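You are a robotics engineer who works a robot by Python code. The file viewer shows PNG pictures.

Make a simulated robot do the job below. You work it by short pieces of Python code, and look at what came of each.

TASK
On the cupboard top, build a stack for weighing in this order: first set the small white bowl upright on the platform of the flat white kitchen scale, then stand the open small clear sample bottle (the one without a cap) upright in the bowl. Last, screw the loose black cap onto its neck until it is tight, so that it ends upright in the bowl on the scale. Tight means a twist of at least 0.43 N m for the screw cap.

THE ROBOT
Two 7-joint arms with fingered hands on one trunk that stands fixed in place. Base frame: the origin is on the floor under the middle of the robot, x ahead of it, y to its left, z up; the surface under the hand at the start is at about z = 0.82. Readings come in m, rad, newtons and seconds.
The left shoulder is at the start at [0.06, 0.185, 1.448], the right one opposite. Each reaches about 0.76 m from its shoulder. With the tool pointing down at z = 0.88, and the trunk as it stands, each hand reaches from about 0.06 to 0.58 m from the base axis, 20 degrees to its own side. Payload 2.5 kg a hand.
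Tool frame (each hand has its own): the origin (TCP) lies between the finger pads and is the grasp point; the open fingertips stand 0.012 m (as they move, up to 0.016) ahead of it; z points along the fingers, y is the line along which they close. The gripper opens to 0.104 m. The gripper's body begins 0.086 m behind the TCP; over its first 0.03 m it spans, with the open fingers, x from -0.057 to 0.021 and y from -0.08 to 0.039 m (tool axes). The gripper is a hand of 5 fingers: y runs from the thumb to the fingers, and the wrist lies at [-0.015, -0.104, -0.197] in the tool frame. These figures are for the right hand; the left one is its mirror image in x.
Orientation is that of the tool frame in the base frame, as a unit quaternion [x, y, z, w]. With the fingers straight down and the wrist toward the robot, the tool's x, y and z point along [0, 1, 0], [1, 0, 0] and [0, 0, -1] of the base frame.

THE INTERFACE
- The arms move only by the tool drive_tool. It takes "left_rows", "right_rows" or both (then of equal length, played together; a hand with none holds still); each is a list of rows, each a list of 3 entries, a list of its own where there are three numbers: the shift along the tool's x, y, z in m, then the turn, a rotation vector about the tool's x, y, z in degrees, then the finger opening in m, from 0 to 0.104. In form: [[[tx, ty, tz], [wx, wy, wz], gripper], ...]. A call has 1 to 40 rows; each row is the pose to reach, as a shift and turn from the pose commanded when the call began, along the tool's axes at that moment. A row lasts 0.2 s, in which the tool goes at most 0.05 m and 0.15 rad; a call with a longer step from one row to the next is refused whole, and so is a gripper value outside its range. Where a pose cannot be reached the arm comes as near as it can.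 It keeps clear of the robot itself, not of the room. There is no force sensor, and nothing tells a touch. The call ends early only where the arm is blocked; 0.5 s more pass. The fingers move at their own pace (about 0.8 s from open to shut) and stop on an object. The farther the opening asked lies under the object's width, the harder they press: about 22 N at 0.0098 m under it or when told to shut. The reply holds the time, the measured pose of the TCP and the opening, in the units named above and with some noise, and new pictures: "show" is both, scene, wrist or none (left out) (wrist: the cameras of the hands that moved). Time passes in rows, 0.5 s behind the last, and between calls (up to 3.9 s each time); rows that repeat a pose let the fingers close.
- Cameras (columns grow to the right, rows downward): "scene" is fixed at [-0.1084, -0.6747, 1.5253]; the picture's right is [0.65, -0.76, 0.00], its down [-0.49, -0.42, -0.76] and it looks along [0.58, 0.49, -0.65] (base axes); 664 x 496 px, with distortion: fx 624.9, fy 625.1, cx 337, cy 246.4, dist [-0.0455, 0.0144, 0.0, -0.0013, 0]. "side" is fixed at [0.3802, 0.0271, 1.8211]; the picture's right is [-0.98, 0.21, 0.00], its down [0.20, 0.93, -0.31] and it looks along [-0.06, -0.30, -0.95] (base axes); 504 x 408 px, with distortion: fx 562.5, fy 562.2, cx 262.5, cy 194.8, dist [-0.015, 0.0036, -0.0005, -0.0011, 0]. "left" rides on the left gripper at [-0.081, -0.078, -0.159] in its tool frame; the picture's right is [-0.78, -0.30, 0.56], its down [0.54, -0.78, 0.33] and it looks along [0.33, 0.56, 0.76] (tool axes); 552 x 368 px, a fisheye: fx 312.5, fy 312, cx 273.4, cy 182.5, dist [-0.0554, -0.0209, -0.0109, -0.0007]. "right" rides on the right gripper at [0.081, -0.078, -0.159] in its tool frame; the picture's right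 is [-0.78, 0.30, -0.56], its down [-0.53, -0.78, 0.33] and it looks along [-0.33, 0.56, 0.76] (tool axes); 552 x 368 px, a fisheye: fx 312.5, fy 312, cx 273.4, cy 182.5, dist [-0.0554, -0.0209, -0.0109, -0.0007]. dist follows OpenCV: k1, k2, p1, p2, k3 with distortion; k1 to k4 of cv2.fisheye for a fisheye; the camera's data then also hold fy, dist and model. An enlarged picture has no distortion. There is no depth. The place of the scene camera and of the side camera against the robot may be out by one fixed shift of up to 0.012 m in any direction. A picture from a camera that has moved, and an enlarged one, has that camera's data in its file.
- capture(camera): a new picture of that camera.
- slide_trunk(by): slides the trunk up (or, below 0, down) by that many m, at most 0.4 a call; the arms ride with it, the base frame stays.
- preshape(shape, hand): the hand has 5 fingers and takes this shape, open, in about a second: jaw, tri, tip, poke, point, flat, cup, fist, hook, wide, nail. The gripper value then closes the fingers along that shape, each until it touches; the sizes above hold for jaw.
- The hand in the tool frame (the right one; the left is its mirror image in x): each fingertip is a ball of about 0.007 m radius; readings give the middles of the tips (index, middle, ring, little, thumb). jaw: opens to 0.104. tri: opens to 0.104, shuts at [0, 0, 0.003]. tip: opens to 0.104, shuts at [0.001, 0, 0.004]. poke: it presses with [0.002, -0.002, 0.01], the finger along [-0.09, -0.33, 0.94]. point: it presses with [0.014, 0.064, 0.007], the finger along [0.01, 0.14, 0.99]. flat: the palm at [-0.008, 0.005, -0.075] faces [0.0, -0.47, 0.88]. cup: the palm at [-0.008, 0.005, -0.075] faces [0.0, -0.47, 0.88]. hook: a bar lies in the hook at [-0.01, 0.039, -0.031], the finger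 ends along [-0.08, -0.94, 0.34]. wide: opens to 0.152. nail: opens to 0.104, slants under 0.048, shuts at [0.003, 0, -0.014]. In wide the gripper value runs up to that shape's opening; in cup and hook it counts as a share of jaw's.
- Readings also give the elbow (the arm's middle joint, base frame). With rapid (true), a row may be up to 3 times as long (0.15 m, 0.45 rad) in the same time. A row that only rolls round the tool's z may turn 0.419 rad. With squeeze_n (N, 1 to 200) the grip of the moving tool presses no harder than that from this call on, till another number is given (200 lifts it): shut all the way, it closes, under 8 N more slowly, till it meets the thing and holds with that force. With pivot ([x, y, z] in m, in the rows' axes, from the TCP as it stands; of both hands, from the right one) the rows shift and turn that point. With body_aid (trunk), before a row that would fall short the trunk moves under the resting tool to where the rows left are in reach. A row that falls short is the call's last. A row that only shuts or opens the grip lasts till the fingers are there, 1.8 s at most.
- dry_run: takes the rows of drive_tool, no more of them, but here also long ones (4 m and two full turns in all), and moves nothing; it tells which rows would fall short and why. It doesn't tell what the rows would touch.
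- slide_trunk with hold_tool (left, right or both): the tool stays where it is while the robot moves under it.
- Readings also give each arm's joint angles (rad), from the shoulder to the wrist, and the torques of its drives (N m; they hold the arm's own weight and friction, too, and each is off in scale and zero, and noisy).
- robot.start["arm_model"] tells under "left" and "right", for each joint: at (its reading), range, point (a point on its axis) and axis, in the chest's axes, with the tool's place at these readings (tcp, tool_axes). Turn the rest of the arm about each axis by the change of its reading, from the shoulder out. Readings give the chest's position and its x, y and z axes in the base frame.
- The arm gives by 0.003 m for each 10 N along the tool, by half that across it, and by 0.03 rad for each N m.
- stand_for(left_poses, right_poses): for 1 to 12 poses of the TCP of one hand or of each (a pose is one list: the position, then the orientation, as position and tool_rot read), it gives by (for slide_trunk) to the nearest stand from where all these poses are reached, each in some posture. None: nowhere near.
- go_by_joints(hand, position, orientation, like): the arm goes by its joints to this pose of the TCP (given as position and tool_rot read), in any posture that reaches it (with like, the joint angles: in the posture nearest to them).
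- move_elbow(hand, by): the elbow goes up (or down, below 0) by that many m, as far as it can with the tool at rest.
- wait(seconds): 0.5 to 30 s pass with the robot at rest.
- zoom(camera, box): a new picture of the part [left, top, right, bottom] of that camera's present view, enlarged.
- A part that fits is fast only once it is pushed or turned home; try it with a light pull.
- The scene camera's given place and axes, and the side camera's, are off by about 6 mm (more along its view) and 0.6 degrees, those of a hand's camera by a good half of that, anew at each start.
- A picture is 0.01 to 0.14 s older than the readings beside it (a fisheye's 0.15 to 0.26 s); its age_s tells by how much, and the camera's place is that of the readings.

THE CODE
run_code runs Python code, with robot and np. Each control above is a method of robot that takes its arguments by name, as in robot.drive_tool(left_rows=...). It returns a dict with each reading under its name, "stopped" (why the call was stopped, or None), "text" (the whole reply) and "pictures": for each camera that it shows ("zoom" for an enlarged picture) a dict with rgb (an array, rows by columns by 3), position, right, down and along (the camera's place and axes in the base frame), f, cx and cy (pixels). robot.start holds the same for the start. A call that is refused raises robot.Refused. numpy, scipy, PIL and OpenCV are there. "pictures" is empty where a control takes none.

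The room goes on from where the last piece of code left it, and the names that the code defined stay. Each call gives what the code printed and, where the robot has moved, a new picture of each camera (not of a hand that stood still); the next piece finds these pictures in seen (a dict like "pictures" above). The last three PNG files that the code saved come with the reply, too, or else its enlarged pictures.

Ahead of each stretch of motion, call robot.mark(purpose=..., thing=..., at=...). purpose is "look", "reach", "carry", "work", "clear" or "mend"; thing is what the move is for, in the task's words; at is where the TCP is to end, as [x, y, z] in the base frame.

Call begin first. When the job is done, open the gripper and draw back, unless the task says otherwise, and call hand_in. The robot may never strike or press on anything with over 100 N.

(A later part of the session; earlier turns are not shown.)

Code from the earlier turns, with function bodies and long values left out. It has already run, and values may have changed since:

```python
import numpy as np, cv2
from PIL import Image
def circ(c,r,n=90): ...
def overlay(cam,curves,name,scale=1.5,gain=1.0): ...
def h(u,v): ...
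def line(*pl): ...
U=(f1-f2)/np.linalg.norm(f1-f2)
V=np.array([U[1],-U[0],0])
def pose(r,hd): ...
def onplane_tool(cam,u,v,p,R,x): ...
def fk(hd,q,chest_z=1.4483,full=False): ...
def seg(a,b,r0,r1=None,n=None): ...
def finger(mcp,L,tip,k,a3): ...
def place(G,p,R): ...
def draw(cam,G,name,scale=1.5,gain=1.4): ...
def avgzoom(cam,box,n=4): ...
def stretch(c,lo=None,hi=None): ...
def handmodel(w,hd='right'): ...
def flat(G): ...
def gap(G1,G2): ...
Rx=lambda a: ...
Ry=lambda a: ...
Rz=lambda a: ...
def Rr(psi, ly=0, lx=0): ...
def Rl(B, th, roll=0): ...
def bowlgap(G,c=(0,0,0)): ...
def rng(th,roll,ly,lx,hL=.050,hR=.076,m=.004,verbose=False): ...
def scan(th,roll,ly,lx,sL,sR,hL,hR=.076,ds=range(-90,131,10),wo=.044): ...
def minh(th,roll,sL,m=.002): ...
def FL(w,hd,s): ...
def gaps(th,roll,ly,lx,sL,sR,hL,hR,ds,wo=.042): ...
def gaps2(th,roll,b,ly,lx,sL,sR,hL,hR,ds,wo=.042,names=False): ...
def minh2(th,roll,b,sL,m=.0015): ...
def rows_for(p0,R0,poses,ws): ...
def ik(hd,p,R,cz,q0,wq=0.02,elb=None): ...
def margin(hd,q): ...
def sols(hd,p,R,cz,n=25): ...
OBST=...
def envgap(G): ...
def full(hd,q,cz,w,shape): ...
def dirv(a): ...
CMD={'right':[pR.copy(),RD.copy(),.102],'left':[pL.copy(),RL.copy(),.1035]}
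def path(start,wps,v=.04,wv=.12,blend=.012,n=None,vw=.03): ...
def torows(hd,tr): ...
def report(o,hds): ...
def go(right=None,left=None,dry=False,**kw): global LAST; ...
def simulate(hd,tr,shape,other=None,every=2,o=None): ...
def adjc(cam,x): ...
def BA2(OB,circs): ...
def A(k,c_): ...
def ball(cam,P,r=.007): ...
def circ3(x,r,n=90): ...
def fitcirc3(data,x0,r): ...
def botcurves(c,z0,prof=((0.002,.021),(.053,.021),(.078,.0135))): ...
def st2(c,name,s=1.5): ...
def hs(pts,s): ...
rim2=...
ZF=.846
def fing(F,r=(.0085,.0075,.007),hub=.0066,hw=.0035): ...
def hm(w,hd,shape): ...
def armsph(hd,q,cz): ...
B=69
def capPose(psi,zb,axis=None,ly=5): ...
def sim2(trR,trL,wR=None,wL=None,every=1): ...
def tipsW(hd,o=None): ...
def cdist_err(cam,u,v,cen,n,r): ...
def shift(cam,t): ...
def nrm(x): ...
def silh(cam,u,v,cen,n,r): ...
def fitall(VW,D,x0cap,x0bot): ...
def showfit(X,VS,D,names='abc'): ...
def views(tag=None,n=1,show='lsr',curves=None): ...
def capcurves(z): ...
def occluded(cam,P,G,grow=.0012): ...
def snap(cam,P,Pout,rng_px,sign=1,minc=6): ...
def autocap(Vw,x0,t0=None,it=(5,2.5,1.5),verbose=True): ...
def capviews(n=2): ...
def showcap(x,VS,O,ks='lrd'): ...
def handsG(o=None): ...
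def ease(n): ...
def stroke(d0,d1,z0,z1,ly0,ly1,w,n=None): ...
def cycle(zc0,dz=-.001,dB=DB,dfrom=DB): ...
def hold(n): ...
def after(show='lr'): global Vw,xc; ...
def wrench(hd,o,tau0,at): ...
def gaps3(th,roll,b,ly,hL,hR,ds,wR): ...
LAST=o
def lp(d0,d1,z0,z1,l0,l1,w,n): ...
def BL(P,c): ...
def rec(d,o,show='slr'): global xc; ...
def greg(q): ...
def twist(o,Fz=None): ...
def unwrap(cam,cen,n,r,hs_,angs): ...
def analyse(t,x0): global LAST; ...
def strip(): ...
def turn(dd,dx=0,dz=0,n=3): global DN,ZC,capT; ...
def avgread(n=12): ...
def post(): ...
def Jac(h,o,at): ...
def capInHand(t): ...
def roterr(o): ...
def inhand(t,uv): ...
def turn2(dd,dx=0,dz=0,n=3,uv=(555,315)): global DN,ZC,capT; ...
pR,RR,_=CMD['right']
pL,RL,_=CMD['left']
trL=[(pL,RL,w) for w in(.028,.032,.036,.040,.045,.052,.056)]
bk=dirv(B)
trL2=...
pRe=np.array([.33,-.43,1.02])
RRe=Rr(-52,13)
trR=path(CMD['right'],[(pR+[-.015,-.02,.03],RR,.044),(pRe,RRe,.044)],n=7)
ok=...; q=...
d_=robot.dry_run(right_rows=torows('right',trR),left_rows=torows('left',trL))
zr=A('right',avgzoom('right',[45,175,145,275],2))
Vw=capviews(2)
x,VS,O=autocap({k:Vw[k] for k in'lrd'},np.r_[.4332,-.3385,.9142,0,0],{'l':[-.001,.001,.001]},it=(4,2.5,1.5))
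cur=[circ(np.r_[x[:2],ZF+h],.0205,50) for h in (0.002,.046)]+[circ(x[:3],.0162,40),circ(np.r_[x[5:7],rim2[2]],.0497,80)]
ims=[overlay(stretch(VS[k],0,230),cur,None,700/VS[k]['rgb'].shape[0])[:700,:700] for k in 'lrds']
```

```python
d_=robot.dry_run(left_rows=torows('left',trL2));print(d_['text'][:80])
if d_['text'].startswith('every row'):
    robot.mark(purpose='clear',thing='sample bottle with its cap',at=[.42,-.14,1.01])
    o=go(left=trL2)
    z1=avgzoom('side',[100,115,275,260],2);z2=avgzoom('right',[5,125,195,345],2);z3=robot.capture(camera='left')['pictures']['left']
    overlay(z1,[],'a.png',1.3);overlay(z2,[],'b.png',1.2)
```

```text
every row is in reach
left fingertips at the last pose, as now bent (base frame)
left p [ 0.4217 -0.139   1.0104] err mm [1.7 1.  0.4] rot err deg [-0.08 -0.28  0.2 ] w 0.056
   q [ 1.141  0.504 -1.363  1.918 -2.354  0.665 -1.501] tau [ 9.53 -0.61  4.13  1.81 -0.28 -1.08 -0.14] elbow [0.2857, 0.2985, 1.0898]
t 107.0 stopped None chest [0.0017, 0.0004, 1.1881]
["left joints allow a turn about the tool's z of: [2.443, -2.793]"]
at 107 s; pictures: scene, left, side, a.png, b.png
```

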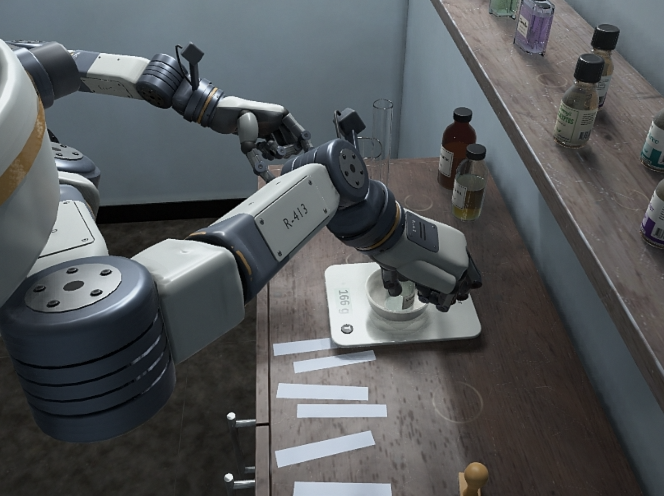

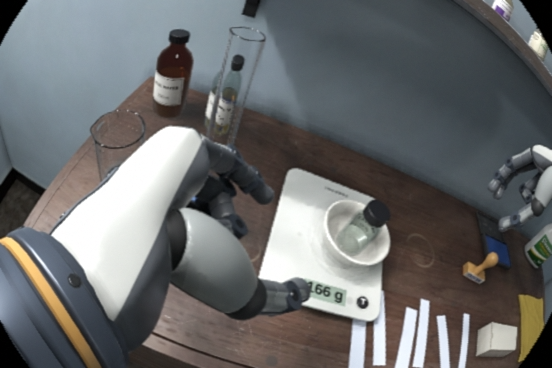

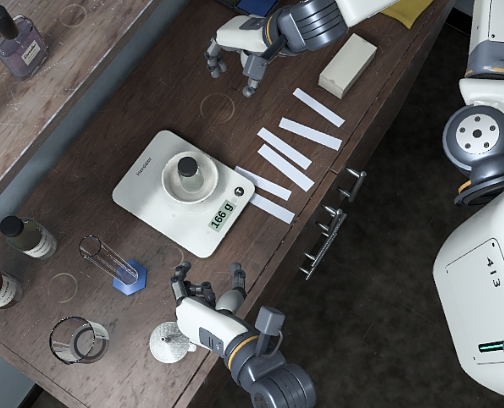

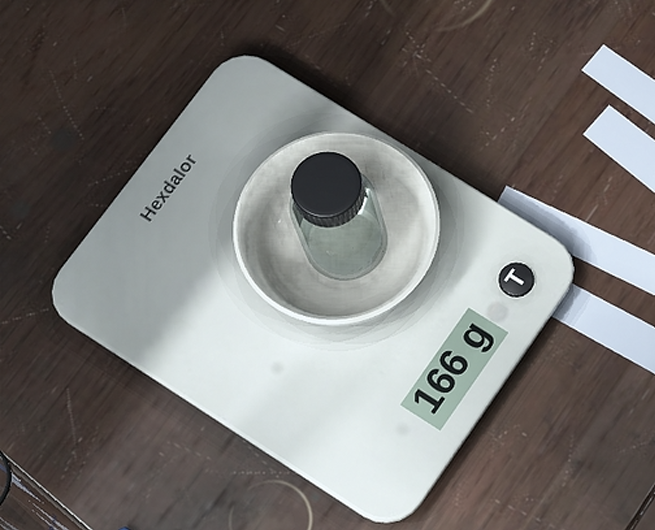

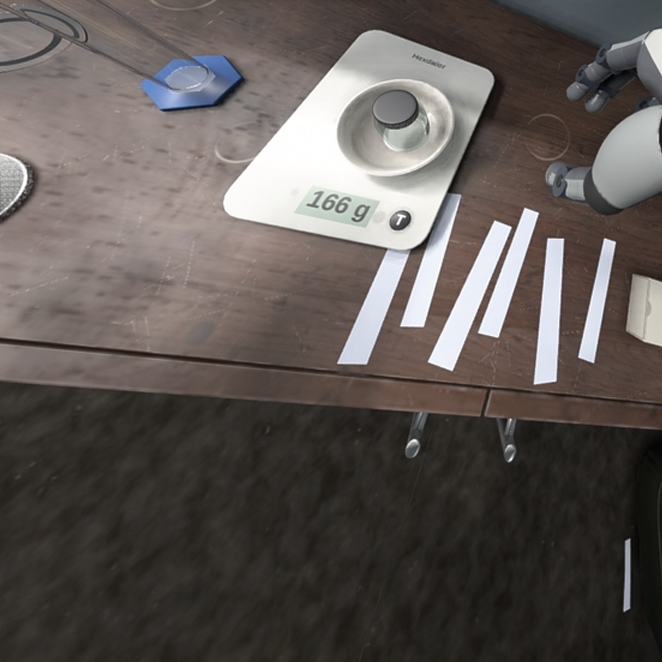

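```python
P0=robot.start['pictures'];print(list(P0))
now={k:robot.capture(camera=k)['pictures'][k] for k in('scene','side')}
Image.fromarray(np.hstack([P0['scene']['rgb'],now['scene']['rgb']])).save('a.png')
Image.fromarray(np.hstack([P0['side']['rgb'],now['side']['rgb']])).resize((1512,612)).save('b.png')
s=z2['rgb'].shape[0]/662;u,v=628*s,575*s
d=z2['along']+z2['right']*(u-z2['cx'])/z2['f']+z2['down']*(v-z2['cy'])/z2['f'];d=np.array(d);pos=np.array(z2['position'])
for zz in(0,.3,.6):print(zz,pos+d*(zz-pos[2])/d[2])
zz=avgzoom('right',[90,265,250,368],2)
ims=[overlay(stretch(zz,0,120),[],None,1.0)]+[overlay(stretch(P0[k],0,160),[],None,1.0) for k in('right','left') if k in P0]
W=max(i.shape[1] for i in ims);Image.fromarray(np.vstack([np.pad(i,((0,0),(0,W-i.shape[1]),(0,0))) for i in ims])).save('c.png')
```

```text
['scene', 'right', 'left', 'side']
0 [-0.7326 -0.3794  0.    ]
0.3 [-0.4686 -0.3695  0.3   ]
0.6 [-0.2046 -0.3595  0.6   ]
at 107 s; pictures: a.png, b.png, c.png
```

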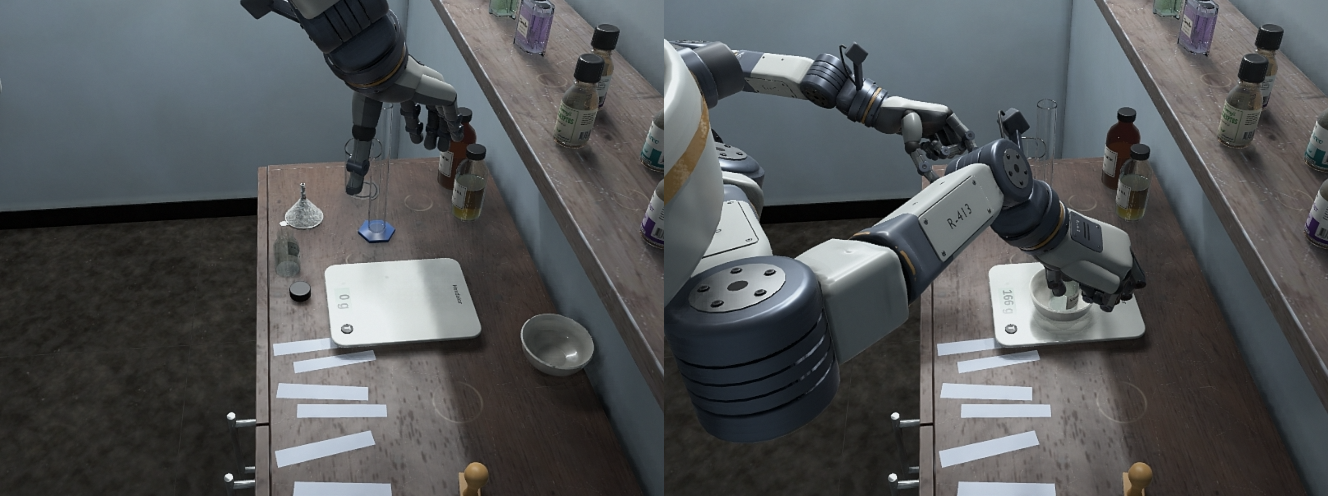

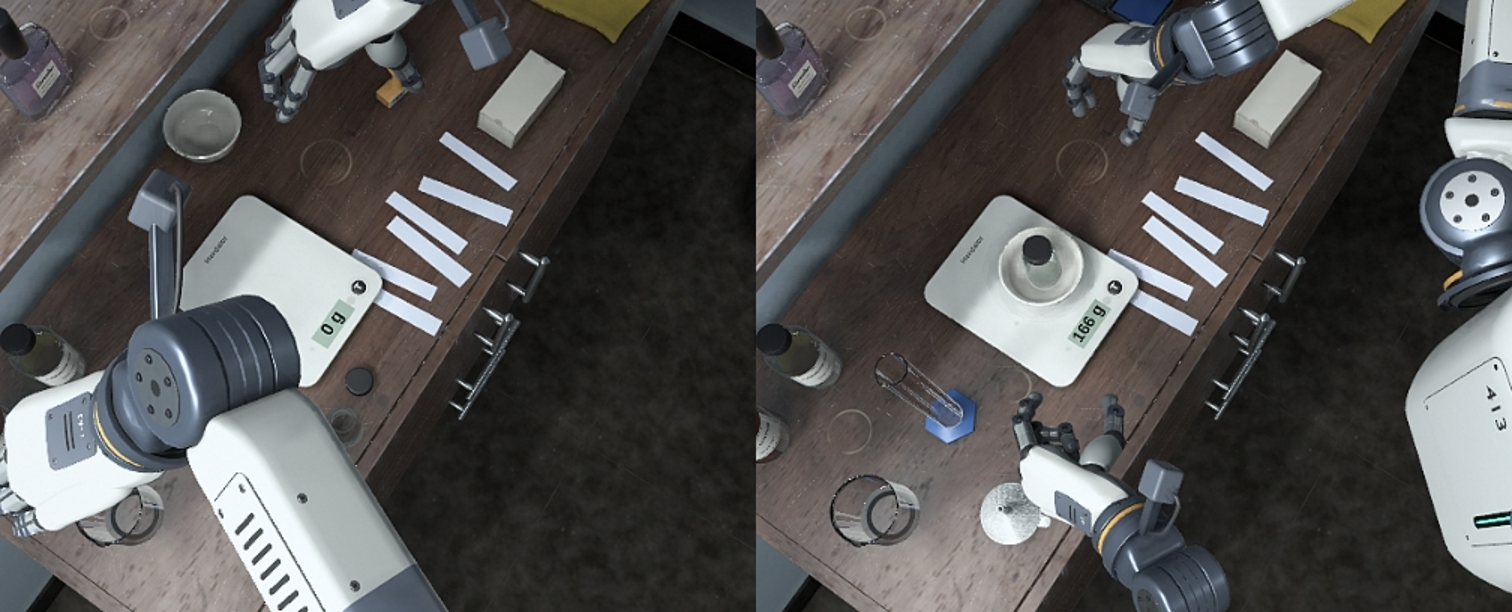

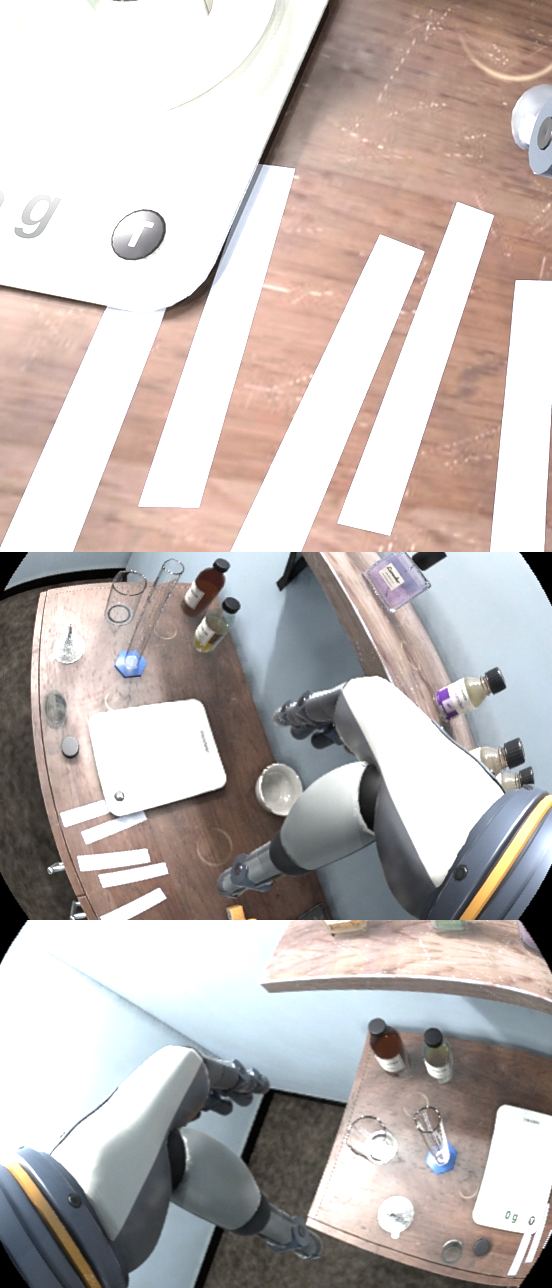

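Request:
hand_in()

```text
Handed in.
```

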